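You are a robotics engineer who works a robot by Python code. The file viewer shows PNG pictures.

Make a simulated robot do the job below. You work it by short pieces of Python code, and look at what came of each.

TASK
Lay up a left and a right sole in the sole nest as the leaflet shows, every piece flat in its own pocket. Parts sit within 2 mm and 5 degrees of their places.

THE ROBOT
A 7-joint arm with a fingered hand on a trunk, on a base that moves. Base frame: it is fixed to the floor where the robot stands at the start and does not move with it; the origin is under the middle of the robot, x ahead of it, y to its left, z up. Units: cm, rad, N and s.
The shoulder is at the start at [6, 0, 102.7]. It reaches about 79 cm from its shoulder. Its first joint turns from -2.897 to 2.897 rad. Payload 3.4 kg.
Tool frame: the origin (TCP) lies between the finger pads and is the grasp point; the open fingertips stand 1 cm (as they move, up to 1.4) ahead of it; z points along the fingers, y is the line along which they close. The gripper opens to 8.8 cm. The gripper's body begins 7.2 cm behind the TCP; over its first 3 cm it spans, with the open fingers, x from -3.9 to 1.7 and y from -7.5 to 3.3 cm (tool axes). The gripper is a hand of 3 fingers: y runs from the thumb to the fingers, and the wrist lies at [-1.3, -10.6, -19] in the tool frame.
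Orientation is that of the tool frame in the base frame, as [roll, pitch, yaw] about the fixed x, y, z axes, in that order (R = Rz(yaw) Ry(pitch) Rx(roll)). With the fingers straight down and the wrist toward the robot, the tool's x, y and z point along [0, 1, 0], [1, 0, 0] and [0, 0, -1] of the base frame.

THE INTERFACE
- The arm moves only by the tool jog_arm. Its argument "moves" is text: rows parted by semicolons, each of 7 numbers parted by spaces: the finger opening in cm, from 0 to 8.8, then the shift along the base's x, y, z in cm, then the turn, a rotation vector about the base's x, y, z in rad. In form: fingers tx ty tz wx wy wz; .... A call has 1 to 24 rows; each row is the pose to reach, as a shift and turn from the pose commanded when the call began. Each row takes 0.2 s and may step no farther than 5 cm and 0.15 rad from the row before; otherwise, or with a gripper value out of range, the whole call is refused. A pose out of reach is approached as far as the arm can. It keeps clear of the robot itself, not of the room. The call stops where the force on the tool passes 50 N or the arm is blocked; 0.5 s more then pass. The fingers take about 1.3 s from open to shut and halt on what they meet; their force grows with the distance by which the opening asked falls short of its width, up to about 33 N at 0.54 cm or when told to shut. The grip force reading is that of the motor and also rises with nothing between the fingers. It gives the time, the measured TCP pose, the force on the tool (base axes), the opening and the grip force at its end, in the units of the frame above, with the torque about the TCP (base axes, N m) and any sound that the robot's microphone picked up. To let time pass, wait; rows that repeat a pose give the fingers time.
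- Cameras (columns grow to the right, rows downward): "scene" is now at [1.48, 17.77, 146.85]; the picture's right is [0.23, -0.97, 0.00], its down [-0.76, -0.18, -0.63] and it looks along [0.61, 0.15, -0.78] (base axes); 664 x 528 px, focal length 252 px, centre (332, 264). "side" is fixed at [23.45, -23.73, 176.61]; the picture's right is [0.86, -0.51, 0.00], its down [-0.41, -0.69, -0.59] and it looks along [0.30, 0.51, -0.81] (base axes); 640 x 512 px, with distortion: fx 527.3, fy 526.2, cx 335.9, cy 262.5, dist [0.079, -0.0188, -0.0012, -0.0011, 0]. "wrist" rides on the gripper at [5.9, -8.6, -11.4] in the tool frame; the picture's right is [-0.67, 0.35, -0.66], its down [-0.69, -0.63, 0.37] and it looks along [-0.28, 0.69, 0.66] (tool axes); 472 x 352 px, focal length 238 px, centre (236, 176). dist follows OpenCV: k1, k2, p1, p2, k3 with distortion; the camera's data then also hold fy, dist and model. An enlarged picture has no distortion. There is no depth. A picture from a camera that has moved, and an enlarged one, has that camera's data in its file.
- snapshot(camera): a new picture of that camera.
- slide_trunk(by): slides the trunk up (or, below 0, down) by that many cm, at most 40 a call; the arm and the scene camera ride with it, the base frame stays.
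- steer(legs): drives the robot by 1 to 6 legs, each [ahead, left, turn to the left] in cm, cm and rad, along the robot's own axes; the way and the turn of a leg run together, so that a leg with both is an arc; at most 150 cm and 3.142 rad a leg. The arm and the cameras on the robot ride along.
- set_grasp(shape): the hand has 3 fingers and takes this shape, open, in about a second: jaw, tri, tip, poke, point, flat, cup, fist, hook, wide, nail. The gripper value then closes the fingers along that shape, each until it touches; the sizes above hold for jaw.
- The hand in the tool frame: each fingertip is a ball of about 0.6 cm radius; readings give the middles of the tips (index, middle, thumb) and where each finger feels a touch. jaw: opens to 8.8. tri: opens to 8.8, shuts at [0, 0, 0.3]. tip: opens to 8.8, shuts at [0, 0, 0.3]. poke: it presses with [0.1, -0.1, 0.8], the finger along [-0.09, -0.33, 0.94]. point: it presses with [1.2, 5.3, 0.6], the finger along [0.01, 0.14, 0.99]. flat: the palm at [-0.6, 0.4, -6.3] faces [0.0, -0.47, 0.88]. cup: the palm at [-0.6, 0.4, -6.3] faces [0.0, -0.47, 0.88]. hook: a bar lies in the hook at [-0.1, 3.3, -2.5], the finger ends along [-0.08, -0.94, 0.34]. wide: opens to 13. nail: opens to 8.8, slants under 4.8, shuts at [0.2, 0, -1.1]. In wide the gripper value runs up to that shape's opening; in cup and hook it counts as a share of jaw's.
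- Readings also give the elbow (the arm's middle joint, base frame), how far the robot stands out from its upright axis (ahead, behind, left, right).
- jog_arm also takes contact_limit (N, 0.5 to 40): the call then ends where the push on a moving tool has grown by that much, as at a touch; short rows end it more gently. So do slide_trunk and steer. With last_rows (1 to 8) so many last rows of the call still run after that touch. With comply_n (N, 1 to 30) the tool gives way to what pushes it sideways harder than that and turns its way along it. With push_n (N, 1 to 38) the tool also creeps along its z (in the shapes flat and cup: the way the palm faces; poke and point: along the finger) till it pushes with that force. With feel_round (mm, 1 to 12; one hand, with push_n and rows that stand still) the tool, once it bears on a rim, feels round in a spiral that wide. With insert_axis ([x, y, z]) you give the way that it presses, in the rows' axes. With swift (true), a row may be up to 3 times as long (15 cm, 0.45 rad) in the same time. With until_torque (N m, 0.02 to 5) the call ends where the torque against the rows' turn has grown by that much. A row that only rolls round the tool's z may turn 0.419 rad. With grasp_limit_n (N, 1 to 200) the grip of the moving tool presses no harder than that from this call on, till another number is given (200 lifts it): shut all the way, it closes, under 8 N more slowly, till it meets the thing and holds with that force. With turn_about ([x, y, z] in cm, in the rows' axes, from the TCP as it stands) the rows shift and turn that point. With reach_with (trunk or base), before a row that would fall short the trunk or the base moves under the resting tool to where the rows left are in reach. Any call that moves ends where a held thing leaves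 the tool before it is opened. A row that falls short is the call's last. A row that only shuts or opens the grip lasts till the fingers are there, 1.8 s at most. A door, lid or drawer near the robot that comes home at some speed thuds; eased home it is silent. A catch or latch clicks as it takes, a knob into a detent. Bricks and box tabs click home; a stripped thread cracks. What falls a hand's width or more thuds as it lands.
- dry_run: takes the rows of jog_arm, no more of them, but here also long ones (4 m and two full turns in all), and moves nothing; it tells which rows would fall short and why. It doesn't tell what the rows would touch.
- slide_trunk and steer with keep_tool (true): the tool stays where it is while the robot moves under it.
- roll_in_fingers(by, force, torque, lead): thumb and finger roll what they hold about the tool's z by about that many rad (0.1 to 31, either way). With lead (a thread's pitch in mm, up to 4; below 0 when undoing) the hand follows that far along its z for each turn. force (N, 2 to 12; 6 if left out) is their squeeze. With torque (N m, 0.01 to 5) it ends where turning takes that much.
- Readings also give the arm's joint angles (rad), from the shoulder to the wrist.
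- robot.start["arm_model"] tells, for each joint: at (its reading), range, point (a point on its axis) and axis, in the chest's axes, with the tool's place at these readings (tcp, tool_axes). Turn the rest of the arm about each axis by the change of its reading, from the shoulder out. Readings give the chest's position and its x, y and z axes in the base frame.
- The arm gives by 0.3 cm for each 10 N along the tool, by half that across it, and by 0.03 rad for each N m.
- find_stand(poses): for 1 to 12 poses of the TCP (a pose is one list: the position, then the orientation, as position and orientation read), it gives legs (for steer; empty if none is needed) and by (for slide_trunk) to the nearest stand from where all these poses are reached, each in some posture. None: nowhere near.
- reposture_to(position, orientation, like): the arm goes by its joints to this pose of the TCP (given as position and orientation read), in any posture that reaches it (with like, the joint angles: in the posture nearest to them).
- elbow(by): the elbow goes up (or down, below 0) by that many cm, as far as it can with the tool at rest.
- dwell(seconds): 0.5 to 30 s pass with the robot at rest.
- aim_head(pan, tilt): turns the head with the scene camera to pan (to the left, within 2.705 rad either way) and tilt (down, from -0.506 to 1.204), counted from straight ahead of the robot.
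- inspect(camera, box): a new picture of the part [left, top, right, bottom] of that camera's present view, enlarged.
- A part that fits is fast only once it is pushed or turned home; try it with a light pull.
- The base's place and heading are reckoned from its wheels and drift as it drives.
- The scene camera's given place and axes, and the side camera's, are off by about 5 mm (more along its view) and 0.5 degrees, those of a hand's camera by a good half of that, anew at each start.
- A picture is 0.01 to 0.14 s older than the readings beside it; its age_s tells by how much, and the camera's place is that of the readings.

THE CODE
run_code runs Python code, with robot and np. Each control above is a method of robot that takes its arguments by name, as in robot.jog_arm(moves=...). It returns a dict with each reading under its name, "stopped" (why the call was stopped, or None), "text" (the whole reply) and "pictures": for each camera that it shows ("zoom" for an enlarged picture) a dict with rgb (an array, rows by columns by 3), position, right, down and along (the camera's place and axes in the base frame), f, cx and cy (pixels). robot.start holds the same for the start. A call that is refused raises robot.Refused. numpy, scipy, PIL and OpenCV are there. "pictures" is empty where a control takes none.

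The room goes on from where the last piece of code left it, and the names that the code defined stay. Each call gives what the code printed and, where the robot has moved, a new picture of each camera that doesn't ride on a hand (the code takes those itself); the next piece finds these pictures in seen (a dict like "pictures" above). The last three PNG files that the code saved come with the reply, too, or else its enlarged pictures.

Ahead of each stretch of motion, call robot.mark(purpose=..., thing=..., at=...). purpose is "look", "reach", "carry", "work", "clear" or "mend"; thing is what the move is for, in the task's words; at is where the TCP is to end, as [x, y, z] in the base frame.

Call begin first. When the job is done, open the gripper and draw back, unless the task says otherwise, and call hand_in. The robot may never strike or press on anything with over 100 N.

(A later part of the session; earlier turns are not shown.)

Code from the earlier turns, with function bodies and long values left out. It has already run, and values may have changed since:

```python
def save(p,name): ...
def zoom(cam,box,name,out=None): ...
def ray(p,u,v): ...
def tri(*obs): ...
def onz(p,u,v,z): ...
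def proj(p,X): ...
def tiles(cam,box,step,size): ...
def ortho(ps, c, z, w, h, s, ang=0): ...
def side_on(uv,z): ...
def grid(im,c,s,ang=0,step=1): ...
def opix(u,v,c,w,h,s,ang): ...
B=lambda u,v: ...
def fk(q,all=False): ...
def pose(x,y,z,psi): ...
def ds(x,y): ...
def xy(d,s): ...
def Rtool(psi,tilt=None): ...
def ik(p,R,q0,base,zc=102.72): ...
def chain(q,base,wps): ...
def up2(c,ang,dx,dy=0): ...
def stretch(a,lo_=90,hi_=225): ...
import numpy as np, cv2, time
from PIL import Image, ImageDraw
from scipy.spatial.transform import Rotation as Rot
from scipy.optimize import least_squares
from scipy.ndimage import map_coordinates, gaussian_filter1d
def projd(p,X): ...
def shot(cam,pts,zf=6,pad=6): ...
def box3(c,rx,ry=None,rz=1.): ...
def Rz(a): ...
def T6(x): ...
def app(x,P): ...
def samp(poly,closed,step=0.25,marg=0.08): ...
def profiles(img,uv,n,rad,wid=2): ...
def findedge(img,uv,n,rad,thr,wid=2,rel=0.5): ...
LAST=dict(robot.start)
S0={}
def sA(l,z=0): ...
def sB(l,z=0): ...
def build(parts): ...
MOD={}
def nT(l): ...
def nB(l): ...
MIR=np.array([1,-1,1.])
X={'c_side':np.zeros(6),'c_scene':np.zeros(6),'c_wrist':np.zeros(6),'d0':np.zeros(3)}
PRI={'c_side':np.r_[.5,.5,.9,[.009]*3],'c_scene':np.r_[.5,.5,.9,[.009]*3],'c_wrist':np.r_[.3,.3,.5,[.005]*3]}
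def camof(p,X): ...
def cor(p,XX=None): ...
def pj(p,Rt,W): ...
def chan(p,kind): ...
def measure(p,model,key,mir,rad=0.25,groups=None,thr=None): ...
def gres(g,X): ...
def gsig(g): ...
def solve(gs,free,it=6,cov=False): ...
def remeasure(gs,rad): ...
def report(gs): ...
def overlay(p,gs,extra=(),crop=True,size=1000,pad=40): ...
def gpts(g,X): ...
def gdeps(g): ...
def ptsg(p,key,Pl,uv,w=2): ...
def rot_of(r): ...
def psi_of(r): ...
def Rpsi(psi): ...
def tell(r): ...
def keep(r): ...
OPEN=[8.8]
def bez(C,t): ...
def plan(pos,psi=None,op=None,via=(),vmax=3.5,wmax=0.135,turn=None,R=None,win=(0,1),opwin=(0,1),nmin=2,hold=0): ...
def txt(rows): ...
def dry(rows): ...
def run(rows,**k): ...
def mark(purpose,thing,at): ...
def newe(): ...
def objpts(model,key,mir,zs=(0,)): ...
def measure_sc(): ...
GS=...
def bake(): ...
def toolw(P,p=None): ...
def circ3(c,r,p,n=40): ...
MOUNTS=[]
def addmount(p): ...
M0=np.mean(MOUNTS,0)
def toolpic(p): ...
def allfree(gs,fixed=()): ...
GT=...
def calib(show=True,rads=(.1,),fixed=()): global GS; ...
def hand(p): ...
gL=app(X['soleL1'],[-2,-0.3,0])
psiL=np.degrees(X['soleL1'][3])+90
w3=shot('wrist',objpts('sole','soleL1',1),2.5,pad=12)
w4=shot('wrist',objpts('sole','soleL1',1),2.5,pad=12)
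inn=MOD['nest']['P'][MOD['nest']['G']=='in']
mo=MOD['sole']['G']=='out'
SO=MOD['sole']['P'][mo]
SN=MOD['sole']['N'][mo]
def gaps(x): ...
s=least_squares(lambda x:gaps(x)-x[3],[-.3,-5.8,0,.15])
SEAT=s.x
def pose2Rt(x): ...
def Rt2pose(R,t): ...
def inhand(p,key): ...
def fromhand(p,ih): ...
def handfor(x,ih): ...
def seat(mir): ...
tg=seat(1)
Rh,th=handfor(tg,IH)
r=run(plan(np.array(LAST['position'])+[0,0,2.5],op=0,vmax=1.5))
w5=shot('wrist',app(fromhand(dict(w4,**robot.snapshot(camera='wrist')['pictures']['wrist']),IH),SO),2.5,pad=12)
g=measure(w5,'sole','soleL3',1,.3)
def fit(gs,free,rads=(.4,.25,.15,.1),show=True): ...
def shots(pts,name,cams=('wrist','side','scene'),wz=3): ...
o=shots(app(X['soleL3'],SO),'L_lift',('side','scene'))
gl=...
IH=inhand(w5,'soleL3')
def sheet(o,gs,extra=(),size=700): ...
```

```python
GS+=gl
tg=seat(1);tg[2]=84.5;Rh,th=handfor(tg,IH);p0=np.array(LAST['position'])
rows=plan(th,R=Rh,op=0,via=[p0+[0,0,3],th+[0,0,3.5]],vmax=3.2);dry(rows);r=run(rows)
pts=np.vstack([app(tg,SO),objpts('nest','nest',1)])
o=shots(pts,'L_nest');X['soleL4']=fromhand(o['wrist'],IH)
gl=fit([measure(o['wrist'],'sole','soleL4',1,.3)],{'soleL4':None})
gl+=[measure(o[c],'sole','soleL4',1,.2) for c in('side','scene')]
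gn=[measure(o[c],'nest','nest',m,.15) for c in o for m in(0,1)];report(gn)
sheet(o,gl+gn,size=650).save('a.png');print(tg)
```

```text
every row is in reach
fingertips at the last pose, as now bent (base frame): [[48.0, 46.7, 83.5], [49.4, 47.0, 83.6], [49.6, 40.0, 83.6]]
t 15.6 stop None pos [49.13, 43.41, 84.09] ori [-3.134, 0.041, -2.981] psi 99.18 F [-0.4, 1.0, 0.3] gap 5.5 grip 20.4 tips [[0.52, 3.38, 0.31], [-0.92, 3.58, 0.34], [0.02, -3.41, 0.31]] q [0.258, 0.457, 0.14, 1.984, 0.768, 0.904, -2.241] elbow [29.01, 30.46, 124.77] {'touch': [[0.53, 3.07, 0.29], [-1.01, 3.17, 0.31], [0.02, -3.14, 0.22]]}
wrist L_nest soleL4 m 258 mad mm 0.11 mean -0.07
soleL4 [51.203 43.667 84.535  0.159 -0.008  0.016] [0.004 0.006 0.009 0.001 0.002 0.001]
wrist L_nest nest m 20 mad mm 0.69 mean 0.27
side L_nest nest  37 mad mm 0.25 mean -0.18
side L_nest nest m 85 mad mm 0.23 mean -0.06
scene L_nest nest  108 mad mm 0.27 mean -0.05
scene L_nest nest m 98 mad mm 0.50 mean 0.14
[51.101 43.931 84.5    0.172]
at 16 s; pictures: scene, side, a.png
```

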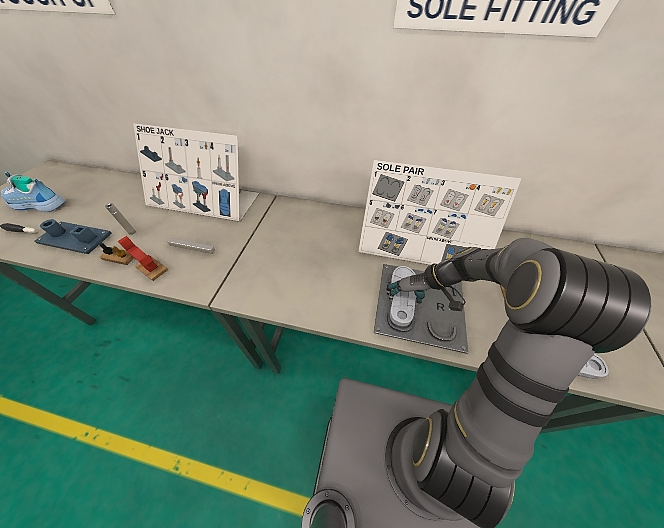

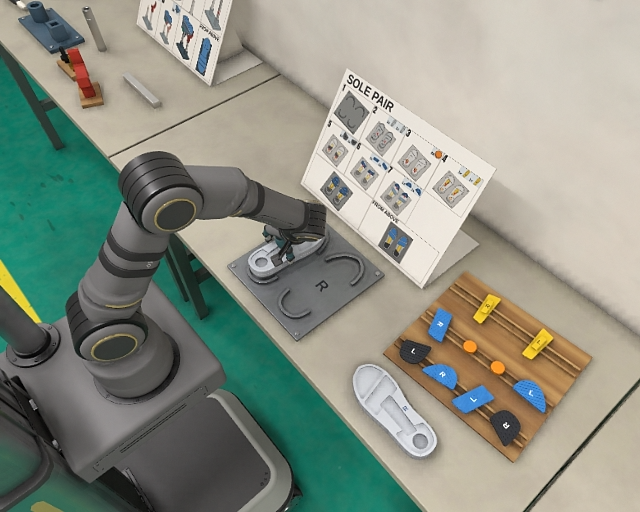

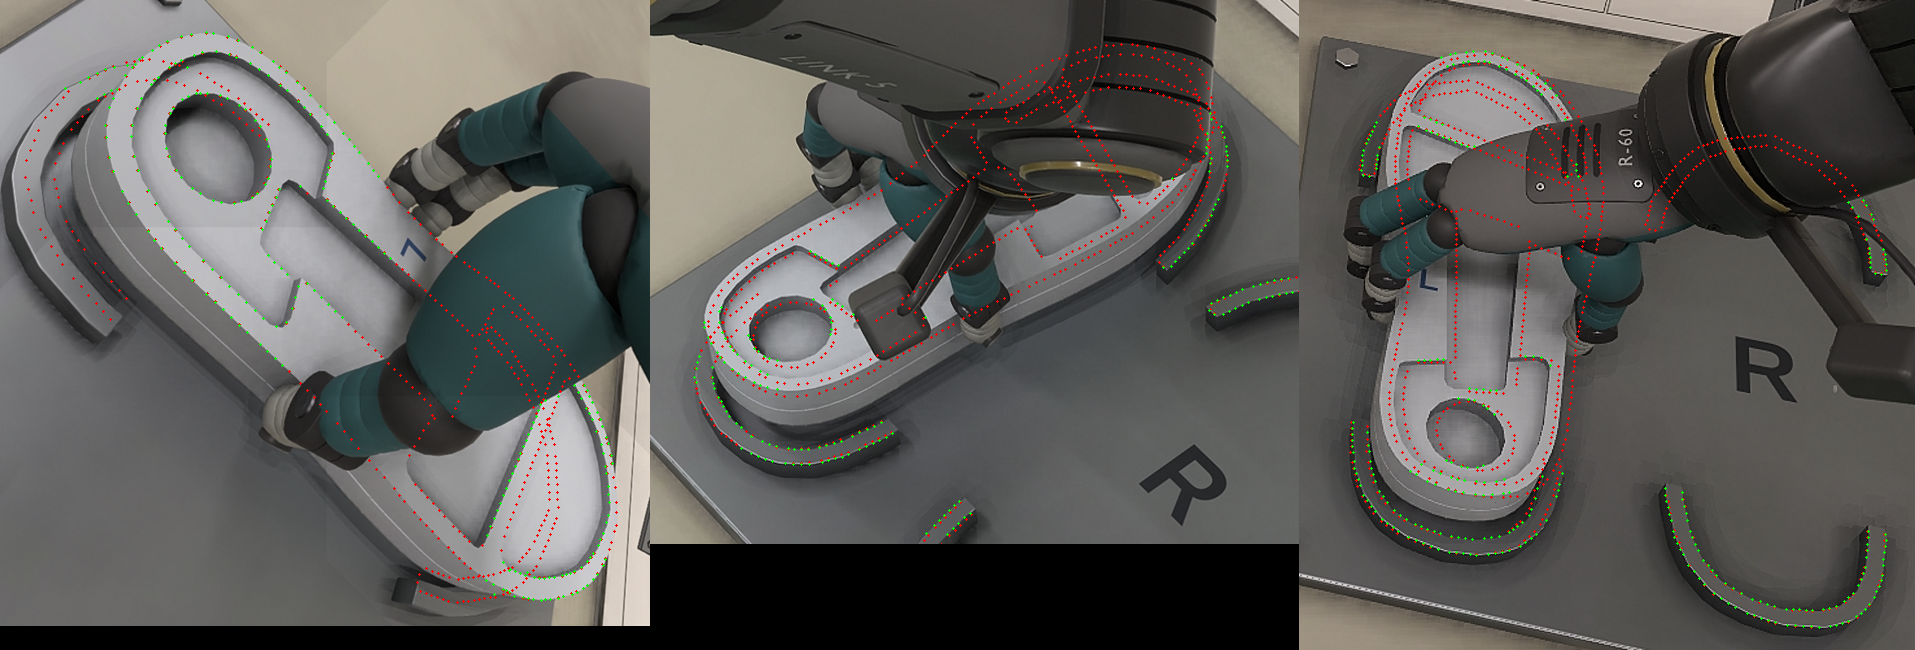

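```python
ew=o['wrist']['e'];es=o['scene']['e'];PRI[ew]=np.r_[[.3]*3,[.01]*3]
gl=[gl[0]]+[measure(o[c],'sole','soleL4',1,.4) for c in('side','scene')]
gl=fit(gl,{'soleL4':None,ew:None},rads=(.4,.3,.2,.1))
gn=[measure(o[c],'nest','nest',m,.15) for c in o for m in(0,1)]
gl=fit(gl+gn,{'soleL4':None,ew:None,es:None},rads=(.15,.1))
sheet(o,gl,size=650).save('a.png');print(MOUNTS[-4:])
GS+=gl
calib()
```

```text
wrist L_nest soleL4 m 258 mad mm 0.11 mean -0.07
side L_nest soleL4 m 144 mad mm 0.14 mean -0.02
scene L_nest soleL4 m 265 mad mm 0.11 mean -0.05
soleL4 [51.211 44.024 84.465  0.16  -0.007  0.013] [0.006 0.005 0.009 0.001 0.003 0.001]
e11 [ 0.01   0.355 -0.075  0.001 -0.003  0.001] [0.007 0.009 0.013 0.003 0.001 0.001]
wrist L_nest soleL4 m 257 mad mm 0.13 mean -0.08
side L_nest soleL4 m 144 mad mm 0.15 mean -0.02
scene L_nest soleL4 m 265 mad mm 0.13 mean -0.05
wrist L_nest nest m 39 mad mm 0.22 mean 0.06
side L_nest nest  37 mad mm 0.25 mean -0.18
side L_nest nest m 87 mad mm 0.23 mean -0.03
scene L_nest nest  108 mad mm 0.18 mean -0.06
scene L_nest nest m 100 mad mm 0.26 mean 0.01
soleL4 [51.217 44.06  84.422  0.159 -0.004  0.013] [0.006 0.007 0.012 0.001 0.003 0.001]
e11 [ 0.016  0.412 -0.14   0.008 -0.004 -0.002] [0.006 0.008 0.013 0.003 0.001 0.001]
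e12 [-0.044  0.039  0.028 -0.001  0.    -0.   ] [0.016 0.007 0.027 0.001 0.001 0.001]
[array([  5.867,  -8.553, -11.419,  -0.722,   0.818,   2.283]), array([  5.874,  -8.658, -11.434,  -0.725,   0.819,   2.282]), array([  5.826,  -8.583, -11.424,  -0.727,   0.818,   2.281]), array([  5.958,  -8.893, -11.337,  -0.724,   0.819,   2.281])]
c_side [ 0.201  0.15   0.346 -0.003 -0.001 -0.002] [0.192 0.096 0.182 0.001 0.002 0.002]
c_scene [ 0.633 -0.108 -0.143 -0.004  0.    -0.002] [0.116 0.086 0.129 0.001 0.002 0.002]
c_wrist [ 0.175 -0.124 -0.396 -0.002 -0.004 -0.002] [0.032 0.043 0.064 0.002 0.001 0.002]
d0 [-0.002  0.383  0.006] [0.105 0.078 0.001]
nest [52.572 38.388 81.654  0.189] [0.118 0.084 0.064 0.003]
soleR0 [50.964  2.058 82.089  1.721] [0.213 0.13  0.071 0.003]
soleL0 [46.055 77.573 82.074  0.226] [0.039 0.06  0.063 0.003]
sc [1.] [0.002]
e1 [ 0.031  0.014  0.05  -0.001  0.001  0.   ] [0.042 0.043 0.04  0.001 0.001 0.001]
e2 [ 0.003  0.026 -0.017  0.001 -0.     0.001] [0.037 0.042 0.042 0.001 0.001 0.001]
e3 [ 0.02   0.03  -0.037  0.     0.     0.001] [0.035 0.035 0.038 0.001 0.001 0.001]
e4 [-0.033 -0.011  0.029  0.001  0.    -0.   ] [0.042 0.043 0.039 0.001 0.001 0.001]
e5 [-0.004 -0.063 -0.009 -0.     0.    -0.001] [0.032 0.032 0.033 0.001 0.001 0.001]
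e6 [ 0.026 -0.012  0.005 -0.    -0.    -0.   ] [0.03  0.032 0.04  0.001 0.001 0.001]
soleL1 [43.097 69.391 82.124  0.108] [0.044 0.049 0.057 0.003]
e7 [-0.005 -0.021 -0.01   0.    -0.     0.   ] [0.027 0.031 0.032 0.001 0.001 0.001]
e9 [-0.029  0.035 -0.012  0.     0.001 -0.   ] [0.028 0.036 0.036 0.001 0.001 0.001]
soleL3 [43.178 69.264 84.526  0.119 -0.003  0.044] [0.044 0.053 0.06  0.003 0.002 0.001]
e10 [ 0.01  -0.041 -0.011  0.    -0.     0.   ] [0.032 0.033 0.041 0.001 0.001 0.001]
e11 [ 0.063  0.36  -0.092  0.005 -0.003 -0.001] [0.084 0.058 0.045 0.003 0.002 0.001]
e12 [-0.022  0.035  0.014 -0.001  0.001 -0.   ] [0.032 0.03  0.038 0.001 0.001 0.001]
soleL4 [51.277 44.039 84.437  0.16  -0.005  0.014] [0.104 0.077 0.062 0.003 0.003 0.001]
scale [np.float64(0.9897685433721011)] [array([-0.338,  0.826,  2.613,  1.676]), array([ 7.393, -1.477])]
at 16 s; pictures: a.png
```

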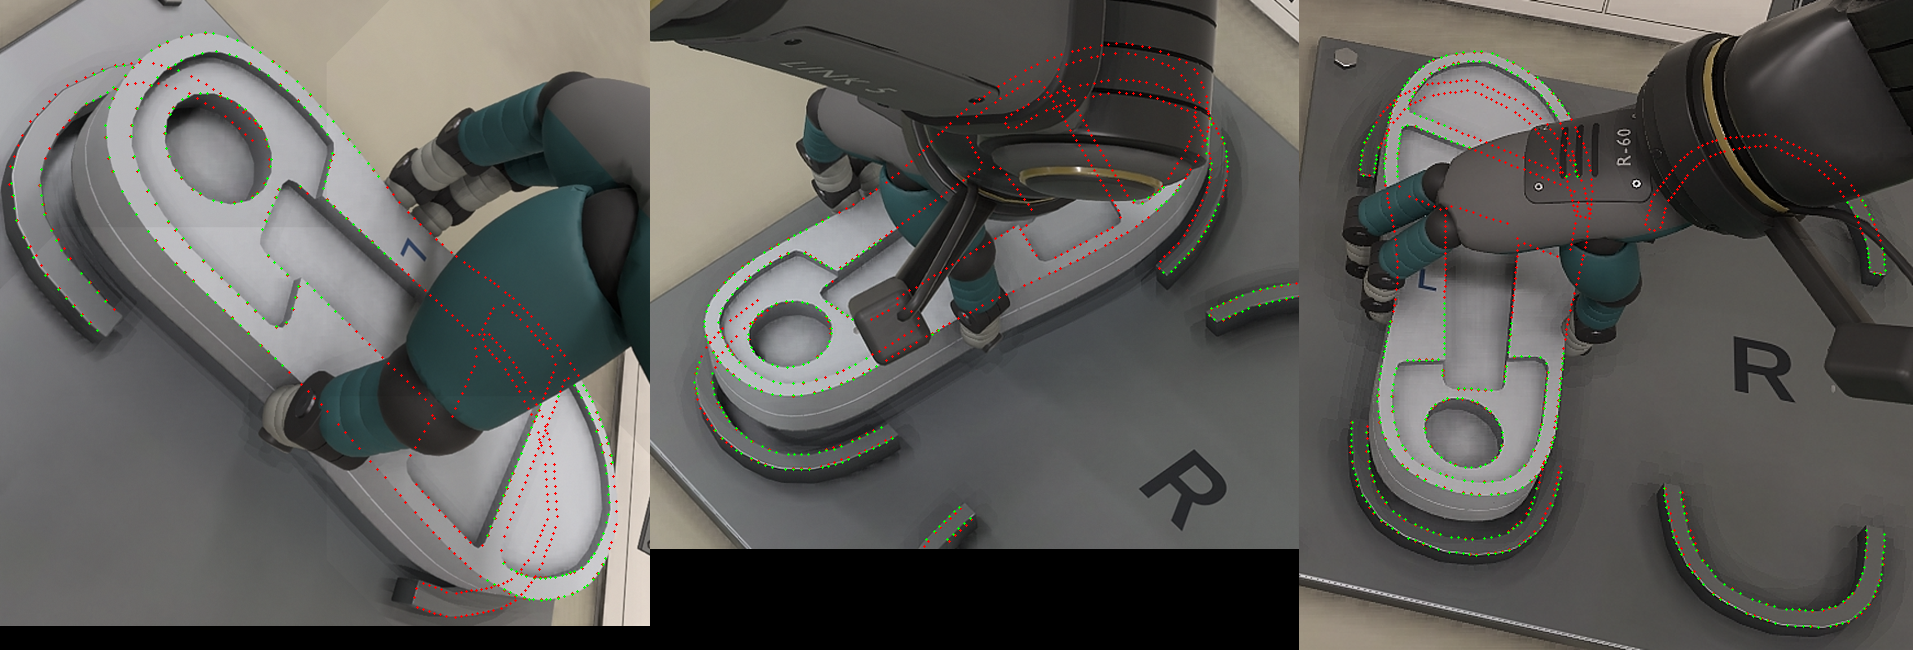

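```python
def fixwrist(p):
    if p.get('fixed'): return
    R=Rot.from_euler('xyz',p['ori']);t2=p['tcp']+R.apply(M0[:3]);C2=R*Rot.from_rotvec(M0[3:])
    C1=Rot.from_matrix(np.stack([p['right'],p['down'],p['along']],1));t1=np.array(p['position'],float)
    C=(Rot.from_rotvec((C2*C1.inv()).as_rotvec()/2)*C1).as_matrix()
    p.update(position=(t1+t2)/2,right=C[:,0],down=C[:,1],along=C[:,2],fixed=True)
    PRI[p['e']]=np.r_[np.maximum(.05,np.abs(t1-t2)/2),[.0012]*3];X[p['e']][:3]-=(t2-t1)/2
M0[3:]=np.median(MOUNTS,0)[3:]
for g in GT: g['p']=toolpic(g['p'])
for g in GS:
    if g['p']['cam']=='wrist': fixwrist(g['p'])
def shots(pts,name,cams=('wrist','side','scene'),wz=3):
    o={}
    for c in cams:
        p=shot(c,pts,wz if c=='wrist' else 6,pad=10)
        if p is None: continue
        p['name']=name
        if c!='side': p['e']=newe()
        if c=='wrist': addmount(p);fixwrist(p);X[p['e']][:]=0
        o[c]=p
    return o
calib(show=False);print(X['soleL4'],seat(1),X['c_wrist'],X[ew])
def goto_obj(p,key,tg):
    """TCP target (in terms of the readings) that brings the held thing to tg"""
    IH=inhand(p,key);Rh,th=handfor(tg,IH);R0,t0=hand(p)
    return Rh*R0.inv()*rot_of(LAST),th-t0+np.array(LAST['position'])
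def look_sole(key,mir,IH,name,cams=('wrist','side','scene')):
    tg=seat(mir);tg[2]=83.5
    o=shots(np.vstack([app(tg,SO*(MIR if mir else 1)),objpts('nest','nest',mir)]),name,cams);X[key]=fromhand(o['wrist'],IH)
    gl=fit([measure(o['wrist'],'sole',key,mir,.3)],{key:None},show=False)
    fr={key:None};fr.update({p['e']:None for p in o.values() if 'e' in p})
    gl=fit(gl+[measure(o[c],'sole',key,mir,.3) for c in o if c!='wrist'],fr,rads=(.3,.2,.1),show=False)
    gl=fit(gl+[measure(o[c],'nest','nest',m,.15) for c in o for m in(0,1)],fr,rads=(.15,.1))
    print('err',X[key][:4]-seat(mir));return o,gl
IH=inhand(o['wrist'],'soleL4');tg=seat(1);tg[2]=84.0
R,t=goto_obj(o['wrist'],'soleL4',tg)
r=run(plan(t,R=R,op=0,nmin=3))
o,gl=look_sole('soleL5',1,IH,'L_nest2');sheet(o,gl,size=650).save('a.png')
```

```text
[51.247 43.963 84.472  0.159 -0.008  0.015] [51.132 43.82  81.69   0.172] [ 0.158 -0.121 -0.402 -0.003 -0.003 -0.002] [ 0.004  0.127 -0.055  0.001 -0.001  0.   ]
t 16.7 stop None pos [48.79, 43.31, 83.47] ori [-3.139, 0.053, -2.963] psi 100.22 F [0.2, -0.2, -1.5] gap 5.5 grip 19.7 tips [[0.4, 3.39, 0.34], [-0.92, 3.58, 0.34], [0.02, -3.41, 0.31]] q [0.267, 0.466, 0.147, 1.997, 0.778, 0.89, -2.281] elbow [28.97, 30.52, 124.36] {'touch': [[0.48, 3.13, 0.31], [-0.99, 3.24, 0.24], [-0.02, -3.16, 0.23]]}
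wrist L_nest2 soleL5 m 253 mad mm 0.12 mean -0.09
side L_nest2 soleL5 m 138 mad mm 0.15 mean 0.01
scene L_nest2 soleL5 m 267 mad mm 0.12 mean -0.05
wrist L_nest2 nest m 35 mad mm 0.29 mean 0.25
side L_nest2 nest  40 mad mm 0.24 mean -0.11
side L_nest2 nest m 95 mad mm 0.19 mean -0.02
scene L_nest2 nest  103 mad mm 0.19 mean -0.06
scene L_nest2 nest m 87 mad mm 0.23 mean 0.00
soleL5 [50.995 43.959 83.923  0.174 -0.001  0.003] [0.006 0.007 0.011 0.001 0.002 0.001]
e13 [ 0.059  0.095  0.027  0.    -0.001 -0.   ] [0.006 0.008 0.012 0.001 0.001 0.001]
e14 [-0.016  0.027  0.01  -0.     0.     0.   ] [0.017 0.007 0.027 0.001 0.001 0.001]
err [-0.138  0.139  2.232  0.002]
at 17 s; pictures: scene, side, a.png
```

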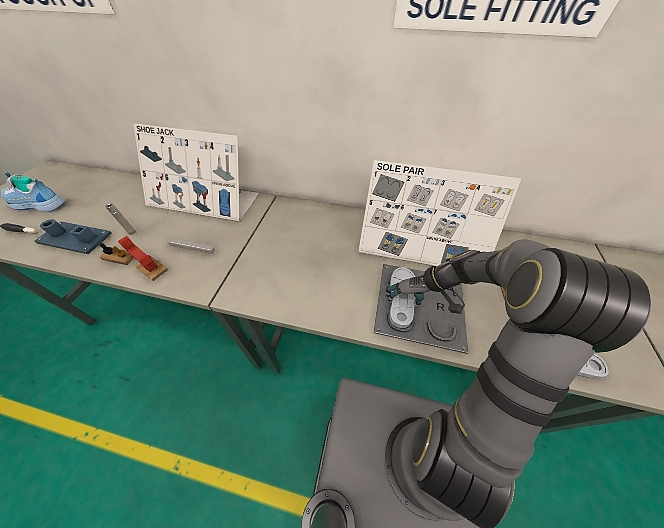

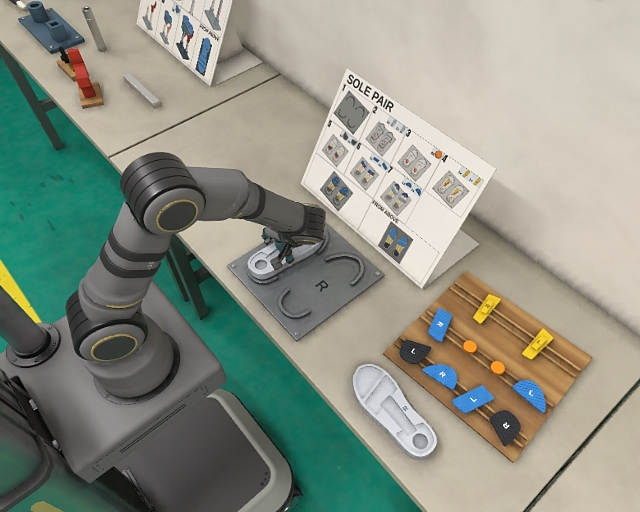

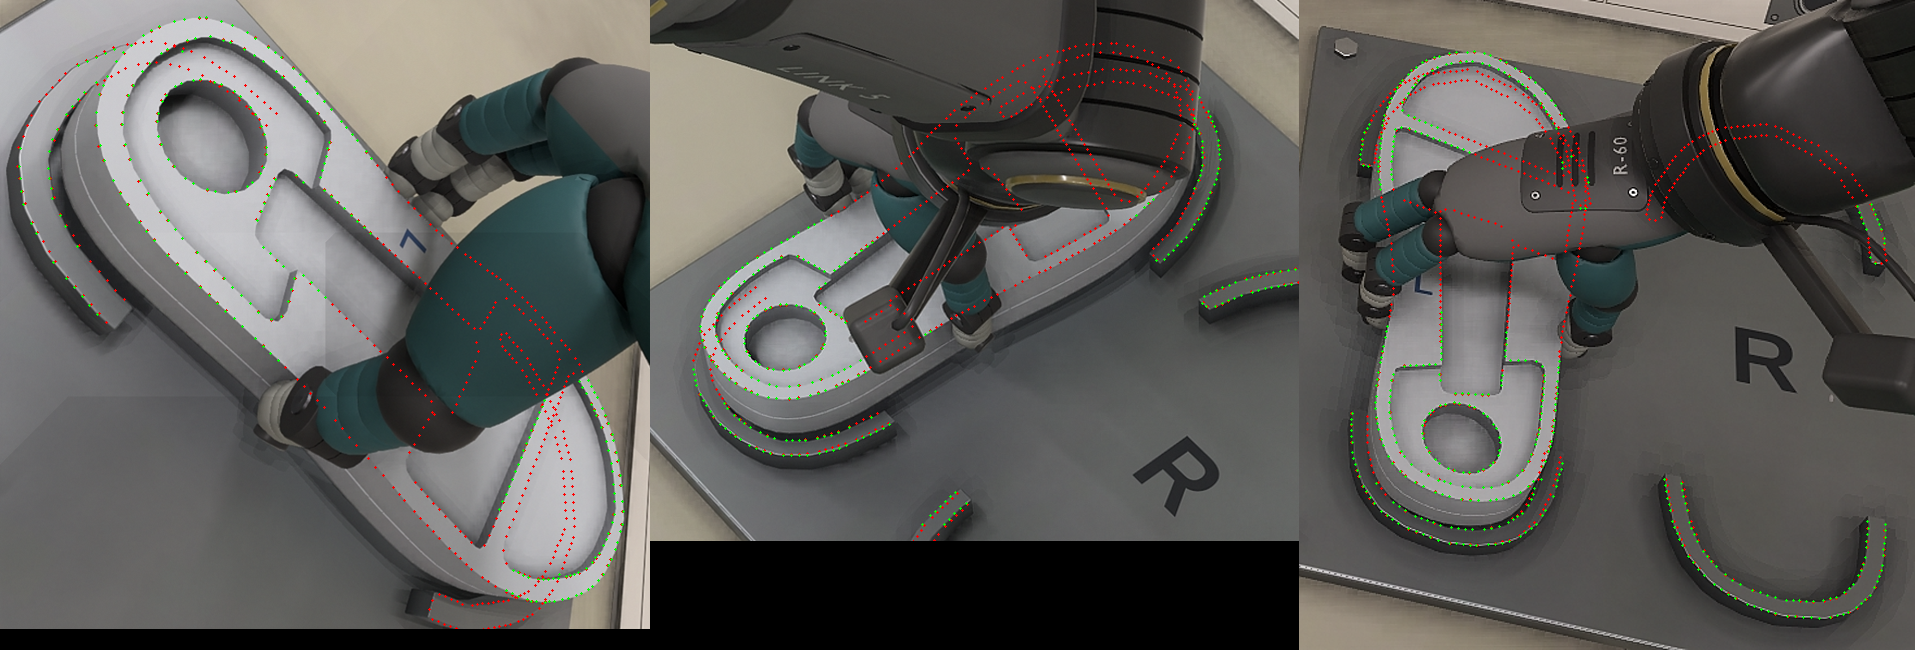

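```python
GS+=gl
def scanz(p,key,P,N,zs,sign=1):
    img=cv2.GaussianBlur(p['rgb'].astype(np.float32),(0,0),1.);Rt=camof(p,X);out=[]
    W=app(X[key],P);Nw=N@T6(X[key])[0].T;v=Rt[1]-W;v/=np.linalg.norm(v,axis=1)[:,None];k=(v*Nw).sum(1)>0.3
    for z in zs:
        a=pj(p,Rt,app(X[key],P[k]+[0,0,z-.03]));b=pj(p,Rt,app(X[key],P[k]+[0,0,z+.03]))
        d=[map_coordinates(img[...,c],(a-.5).T[::-1],order=1)-map_coordinates(img[...,c],(b-.5).T[::-1],order=1) for c in range(3)]
        out.append(np.median(np.linalg.norm(d,axis=0)))
    return np.array(out)
zs=np.arange(-2.4,-1.6,.02)
for p,key,m in[(w5,'soleL3',1),(w3,'soleL1',1),(S0['side_L'],'soleL0',1),(S0['scene_R'],'soleR0',0)]:
    s=MIR if m else 1;v=scanz(p,key,SO*s,SN*s,zs);print(p['name'],zs[v.argmax()].round(2),v.max())
zs=np.arange(-1.4,-.4,.02);k=MOD['nest']['G']!='e'
for p in(S0['wrist_nest'],S0['side_nest'],S0['scene_nest']):
    v=scanz(p,'nest',MOD['nest']['P'][k],MOD['nest']['N'][k],zs);print(p['name'],zs[v.argmax()].round(2),v.max())
zs=np.arange(-1.3,-.1,.02)
for grp in('toe','heel','shs','hole'):
    k=MOD['sole']['G']==grp
    for p,key,m in[(w4,'soleL2',1),(w3,'soleL1',1),(S0['side_L'],'soleL0',1),(S0['scene_R'],'soleR0',0)]:
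        s=MIR if m else 1;v=scanz(p,key,MOD['sole']['P'][k]*s,MOD['sole']['N'][k]*s,zs);print(grp,p['name'],zs[v.argmax()].round(2),v.max().round(1),end=' | ')
    print()
```

```text
L_lift -1.98 24.148853
L_hover2 -2.02 9.655091
side_L -2.04 18.96962
scene_R -2.04 10.673844
wrist_nest -0.86 9.9056225
side_nest -0.86 9.563074
scene_nest -0.86 6.8417034
toe L_grip -0.32 58.6 | toe L_hover2 -0.32 41.2 | toe side_L -0.34 32.6 | toe scene_R -0.32 16.5 | 
heel L_grip -0.34 41.0 | heel L_hover2 -0.32 42.1 | heel side_L -0.32 32.7 | heel scene_R -0.3 23.6 | 
shs L_grip -0.62 41.0 | shs L_hover2 -0.6 35.2 | shs side_L -0.6 36.2 | shs scene_R -0.6 21.6 | 
hole L_grip -0.78 24.5 | hole L_hover2 -0.74 23.4 | hole side_L -0.76 22.2 | hole scene_R -0.76 16.3 |
at 17 s; pictures: none, as the robot has not moved
```

```python
LOG=[]
def run(rows,**k):
    b=dict(LAST);r=robot.jog_arm(moves=txt(rows),**k);OPEN[0]=rows[-1][0];keep(r);LOG.append((b,np.array(rows),dict(LAST),k))
    d=np.array(LAST['position'])-b['position']-np.array(rows[-1][1:4]);w=(rot_of(LAST)*rot_of(b).inv()*Rot.from_rotvec(rows[-1][4:]).inv()).as_rotvec()
    print('   track',d,w,'dq',np.array(LAST['joint angles'])-b['joint angles']);return r
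IH=inhand(o['wrist'],'soleL5');tg=seat(1);tg[2]=83.82
R,t=goto_obj(o['wrist'],'soleL5',tg);rows=plan(t,R=R,op=0,nmin=2);print(rows[-1])
r=run(rows)
o,gl=look_sole('soleL6',1,IH,'L_nest3')
```

```text
[np.float64(0.0), np.float64(0.13776965827593557), np.float64(-0.13345207406381832), np.float64(-0.1104685538391692), np.float64(0.0014801110844509537), np.float64(-0.003340853075419337), np.float64(-0.002250893942469488)]
t 17.4 stop None pos [49.0, 43.17, 83.28] ori [-3.139, 0.056, -2.962] psi 100.28 F [0.0, 0.3, -0.7] gap 5.5 grip 20.1 tips [[0.57, 3.44, 0.29], [-0.92, 3.58, 0.34], [0.02, -3.41, 0.31]] q [0.269, 0.475, 0.147, 1.99, 0.777, 0.89, -2.286] elbow [28.96, 30.38, 124.68] {'touch': [[0.49, 3.18, 0.33], [-0.96, 3.19, 0.3], [0.01, -3.05, 0.24]]}
   track [ 0.072 -0.007 -0.08 ] [-0.001  0.     0.003] dq [ 0.002  0.009  0.    -0.007 -0.001  0.    -0.005]
wrist L_nest3 soleL6 m 249 mad mm 0.12 mean -0.09
side L_nest3 soleL6 m 135 mad mm 0.13 mean -0.02
scene L_nest3 soleL6 m 270 mad mm 0.13 mean -0.03
wrist L_nest3 nest m 31 mad mm 0.24 mean 0.09
side L_nest3 nest  40 mad mm 0.25 mean -0.11
side L_nest3 nest m 83 mad mm 0.22 mean -0.04
scene L_nest3 nest  107 mad mm 0.21 mean -0.06
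scene L_nest3 nest m 103 mad mm 0.25 mean -0.01
soleL6 [51.175 43.845 83.78   0.175 -0.002  0.001] [0.006 0.007 0.01  0.001 0.002 0.001]
e15 [ 0.02   0.088 -0.035  0.     0.    -0.   ] [0.006 0.008 0.012 0.001 0.001 0.001]
e16 [-0.019  0.022  0.013 -0.001  0.    -0.   ] [0.016 0.006 0.026 0.001 0.001 0.001]
err [0.042 0.025 2.09  0.003]
at 17 s; pictures: scene, side, 213_zoom.png, 215_zoom.png, 217_zoom.png
```

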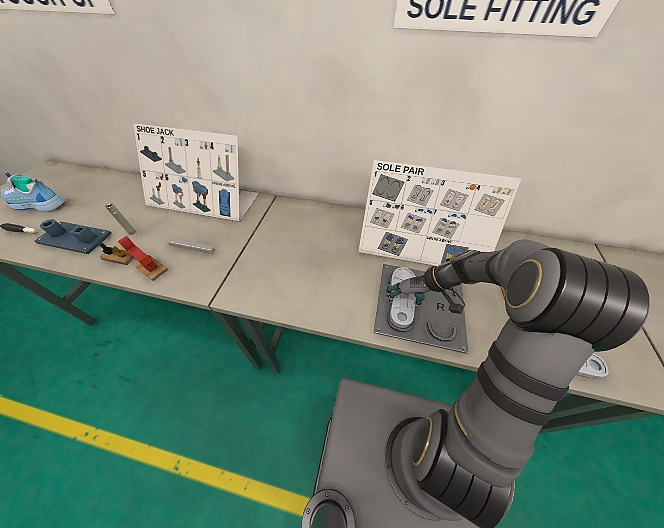

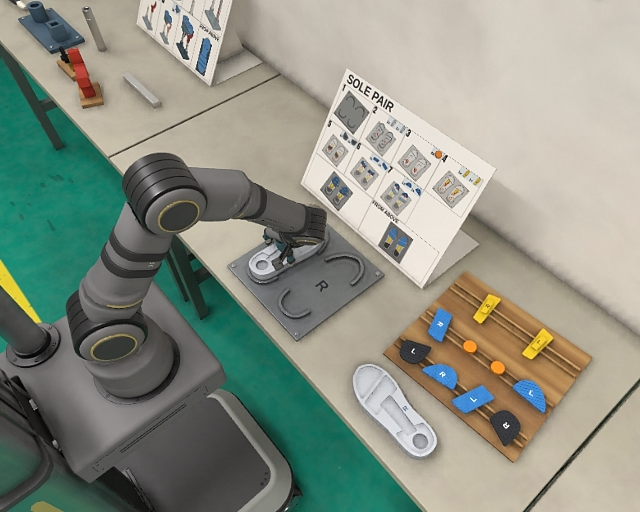

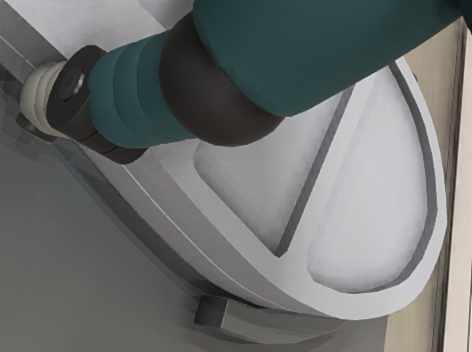

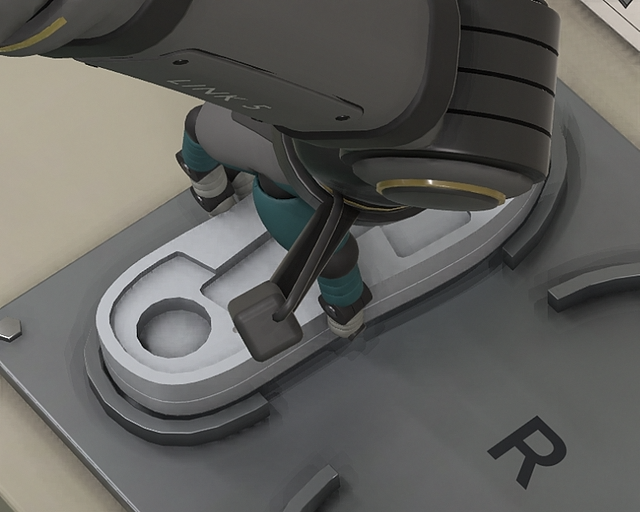

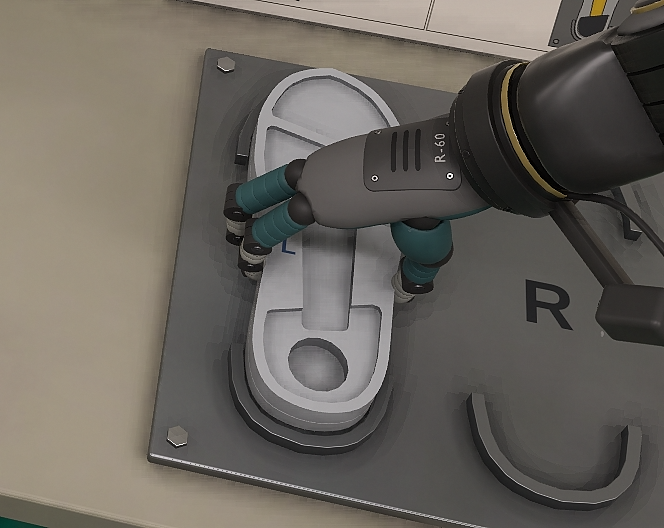

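```python
GS+=gl
IH=inhand(o['wrist'],'soleL6')
rows=[[0,-.03,-.02,-z,0,0,0] for z in(.15,.35,.6,.8,.95)]
r=run(rows,contact_limit=5)
o,gl=look_sole('soleL7',1,IH,'L_nest4');sheet(o,gl,size=650).save('a.png')
```

```text
t 18.8 stop None pos [48.96, 43.06, 82.38] ori [-3.139, 0.056, -2.962] psi 100.28 F [0.5, -0.5, 0.3] gap 5.52 grip 20.4 tips [[0.42, 3.4, 0.3], [-0.92, 3.58, 0.34], [0.0, -3.56, 0.29]] q [0.274, 0.499, 0.15, 1.991, 0.785, 0.871, -2.306] elbow [29.33, 30.34, 123.95] {'touch': [[0.46, 3.09, 0.28], [-1.01, 3.09, 0.36], [-0.05, -3.16, 0.23]]}
   track [-0.01 -0.09  0.05] [0. 0. 0.] dq [ 0.005  0.024  0.003  0.001  0.008 -0.019 -0.02 ]
wrist L_nest4 soleL7 m 256 mad mm 0.12 mean -0.09
side L_nest4 soleL7 m 129 mad mm 0.14 mean -0.02
scene L_nest4 soleL7 m 273 mad mm 0.12 mean -0.04
wrist L_nest4 nest m 60 mad mm 0.21 mean 0.10
side L_nest4 nest  40 mad mm 0.24 mean -0.11
side L_nest4 nest m 101 mad mm 0.16 mean 0.02
scene L_nest4 nest  106 mad mm 0.18 mean -0.05
scene L_nest4 nest m 97 mad mm 0.26 mean 0.08
soleL7 [51.158 43.828 82.878  0.183 -0.001 -0.001] [0.006 0.007 0.008 0.001 0.002 0.001]
e17 [ 0.002  0.148  0.015 -0.001  0.001 -0.   ] [0.005 0.008 0.01  0.001 0.001 0.001]
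e18 [-0.005  0.013 -0.007 -0.     0.001  0.   ] [0.016 0.006 0.026 0.001 0.001 0.001]
err [0.025 0.008 1.187 0.01 ]
at 19 s; pictures: scene, side, a.png
```

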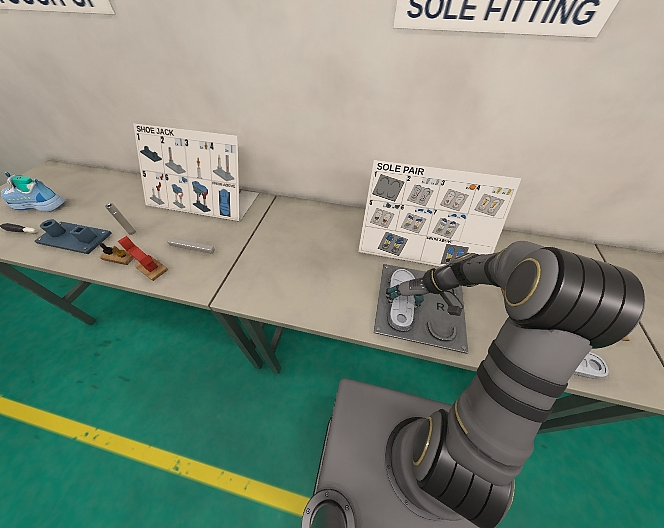

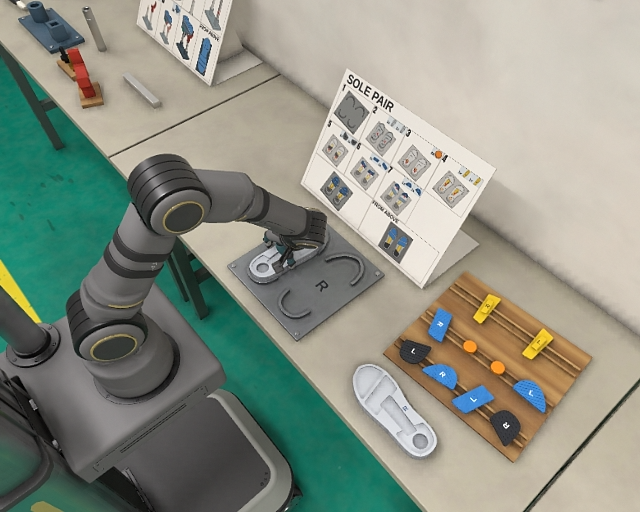

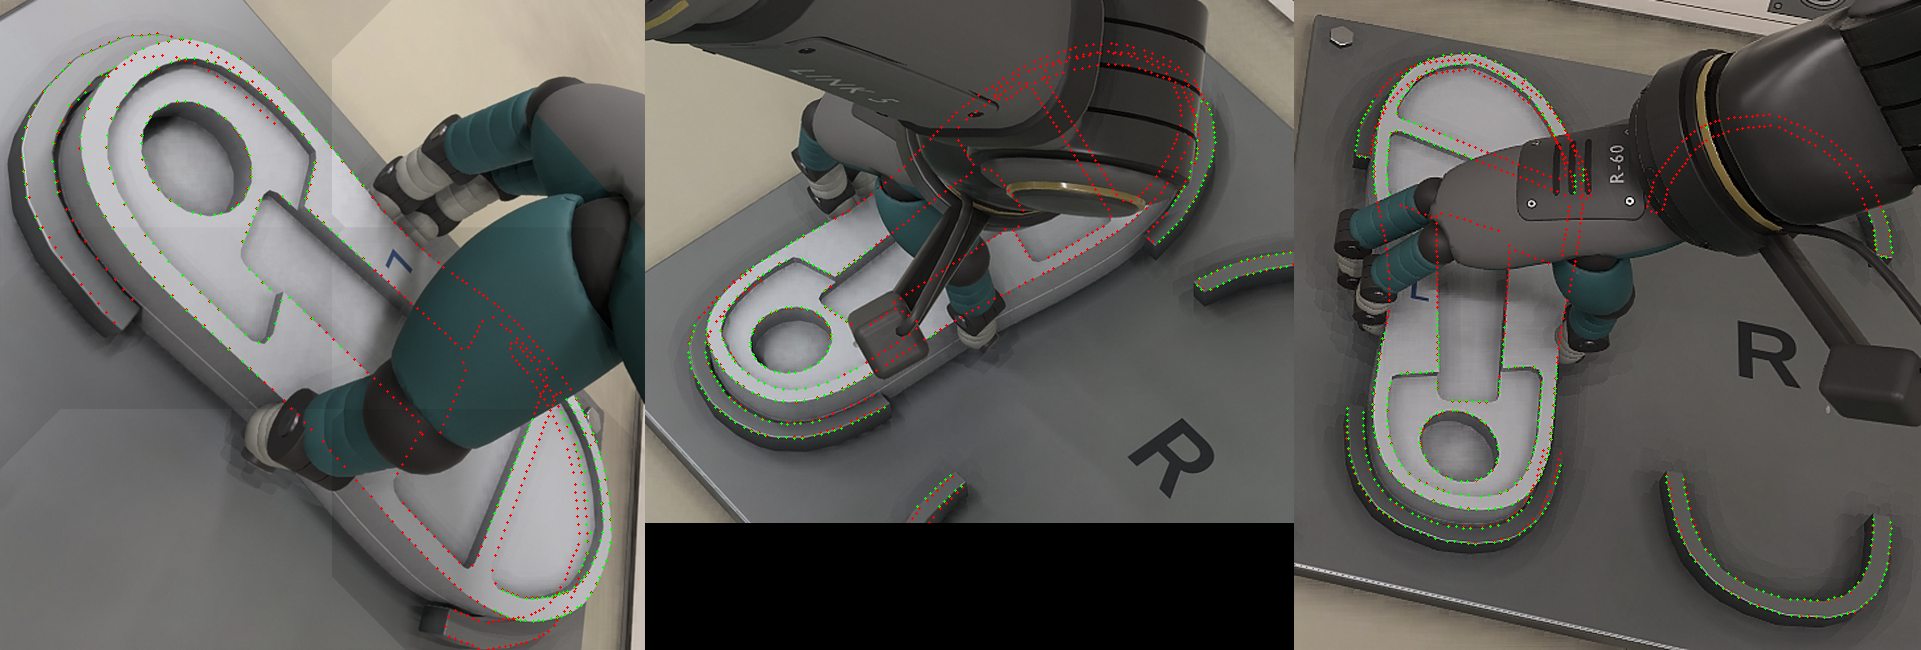

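```python
GS+=gl
gR=app(X['soleR0'],[-2,0.3,0]);psiR=np.degrees(X['soleR0'][3])-95
mark('clear','left sole',np.array(LAST['position'])+[0,0,3])
r=run([[7.8,0,0,0,0,0,0]])
p0=np.array(LAST['position']);t=np.array([gR[0],gR[1],84.5])
mark('reach','right sole',[gR[0],gR[1],81.6])
rows=plan(t,psiR,8.8,via=[p0+[0,0,13],t+[0,0,10]],win=(.12,.88),opwin=(.15,.5),vmax=4);print(len(rows));d=dry(rows)
if 'every row' in d['text']:
    r=run(rows)
    o=shots(objpts('sole','soleR0',0),'R_hover',wz=2.5)
    gl=[measure(o[c],'sole','soleR0',0,.3) for c in o];report(gl);sheet(o,gl,size=650).save('a.png')
```

```text
t 19.9 stop None pos [48.97, 43.03, 82.34] ori [-3.139, 0.056, -2.962] psi 100.28 F [0.2, 1.0, 0.1] gap 7.93 grip 0.0 tips [[0.48, 4.54, 0.27], [-0.89, 4.55, 0.34], [-0.04, -4.64, 0.22]] q [0.274, 0.501, 0.15, 1.991, 0.785, 0.871, -2.307] elbow [29.3, 30.11, 123.7] {}
   track [ 0.01 -0.03 -0.04] [0. 0. 0.] dq [ 0.     0.002  0.     0.     0.     0.    -0.001]
19
every row is in reach
fingertips at the last pose, as now bent (base frame): [[55.4, 0.8, 84.2], [55.5, -0.6, 84.1], [46.4, -0.2, 84.3]]
t 24.2 stop None pos [50.9, -0.03, 84.47] ori [3.137, 0.004, 1.624] psi 3.05 F [0.1, 0.0, -0.1] gap 8.22 grip 0.0 tips [[0.48, 4.53, 0.31], [-0.92, 4.88, 0.28], [0.04, -4.94, 0.12]] q [0.827, 0.609, -0.311, 1.747, 1.176, 0.742, -1.808] elbow [27.33, 19.56, 122.33] {}
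   track [ 0.018  0.052 -0.03 ] [-0.004 -0.005 -0.008] dq [ 0.553  0.108 -0.461 -0.244  0.391 -0.129  0.499]
wrist R_hover soleR0  315 mad mm 1.18 mean 0.11
side R_hover soleR0  258 mad mm 0.16 mean 0.01
scene R_hover soleR0  265 mad mm 0.33 mean 0.05
at 24 s; pictures: scene, side, a.png
```

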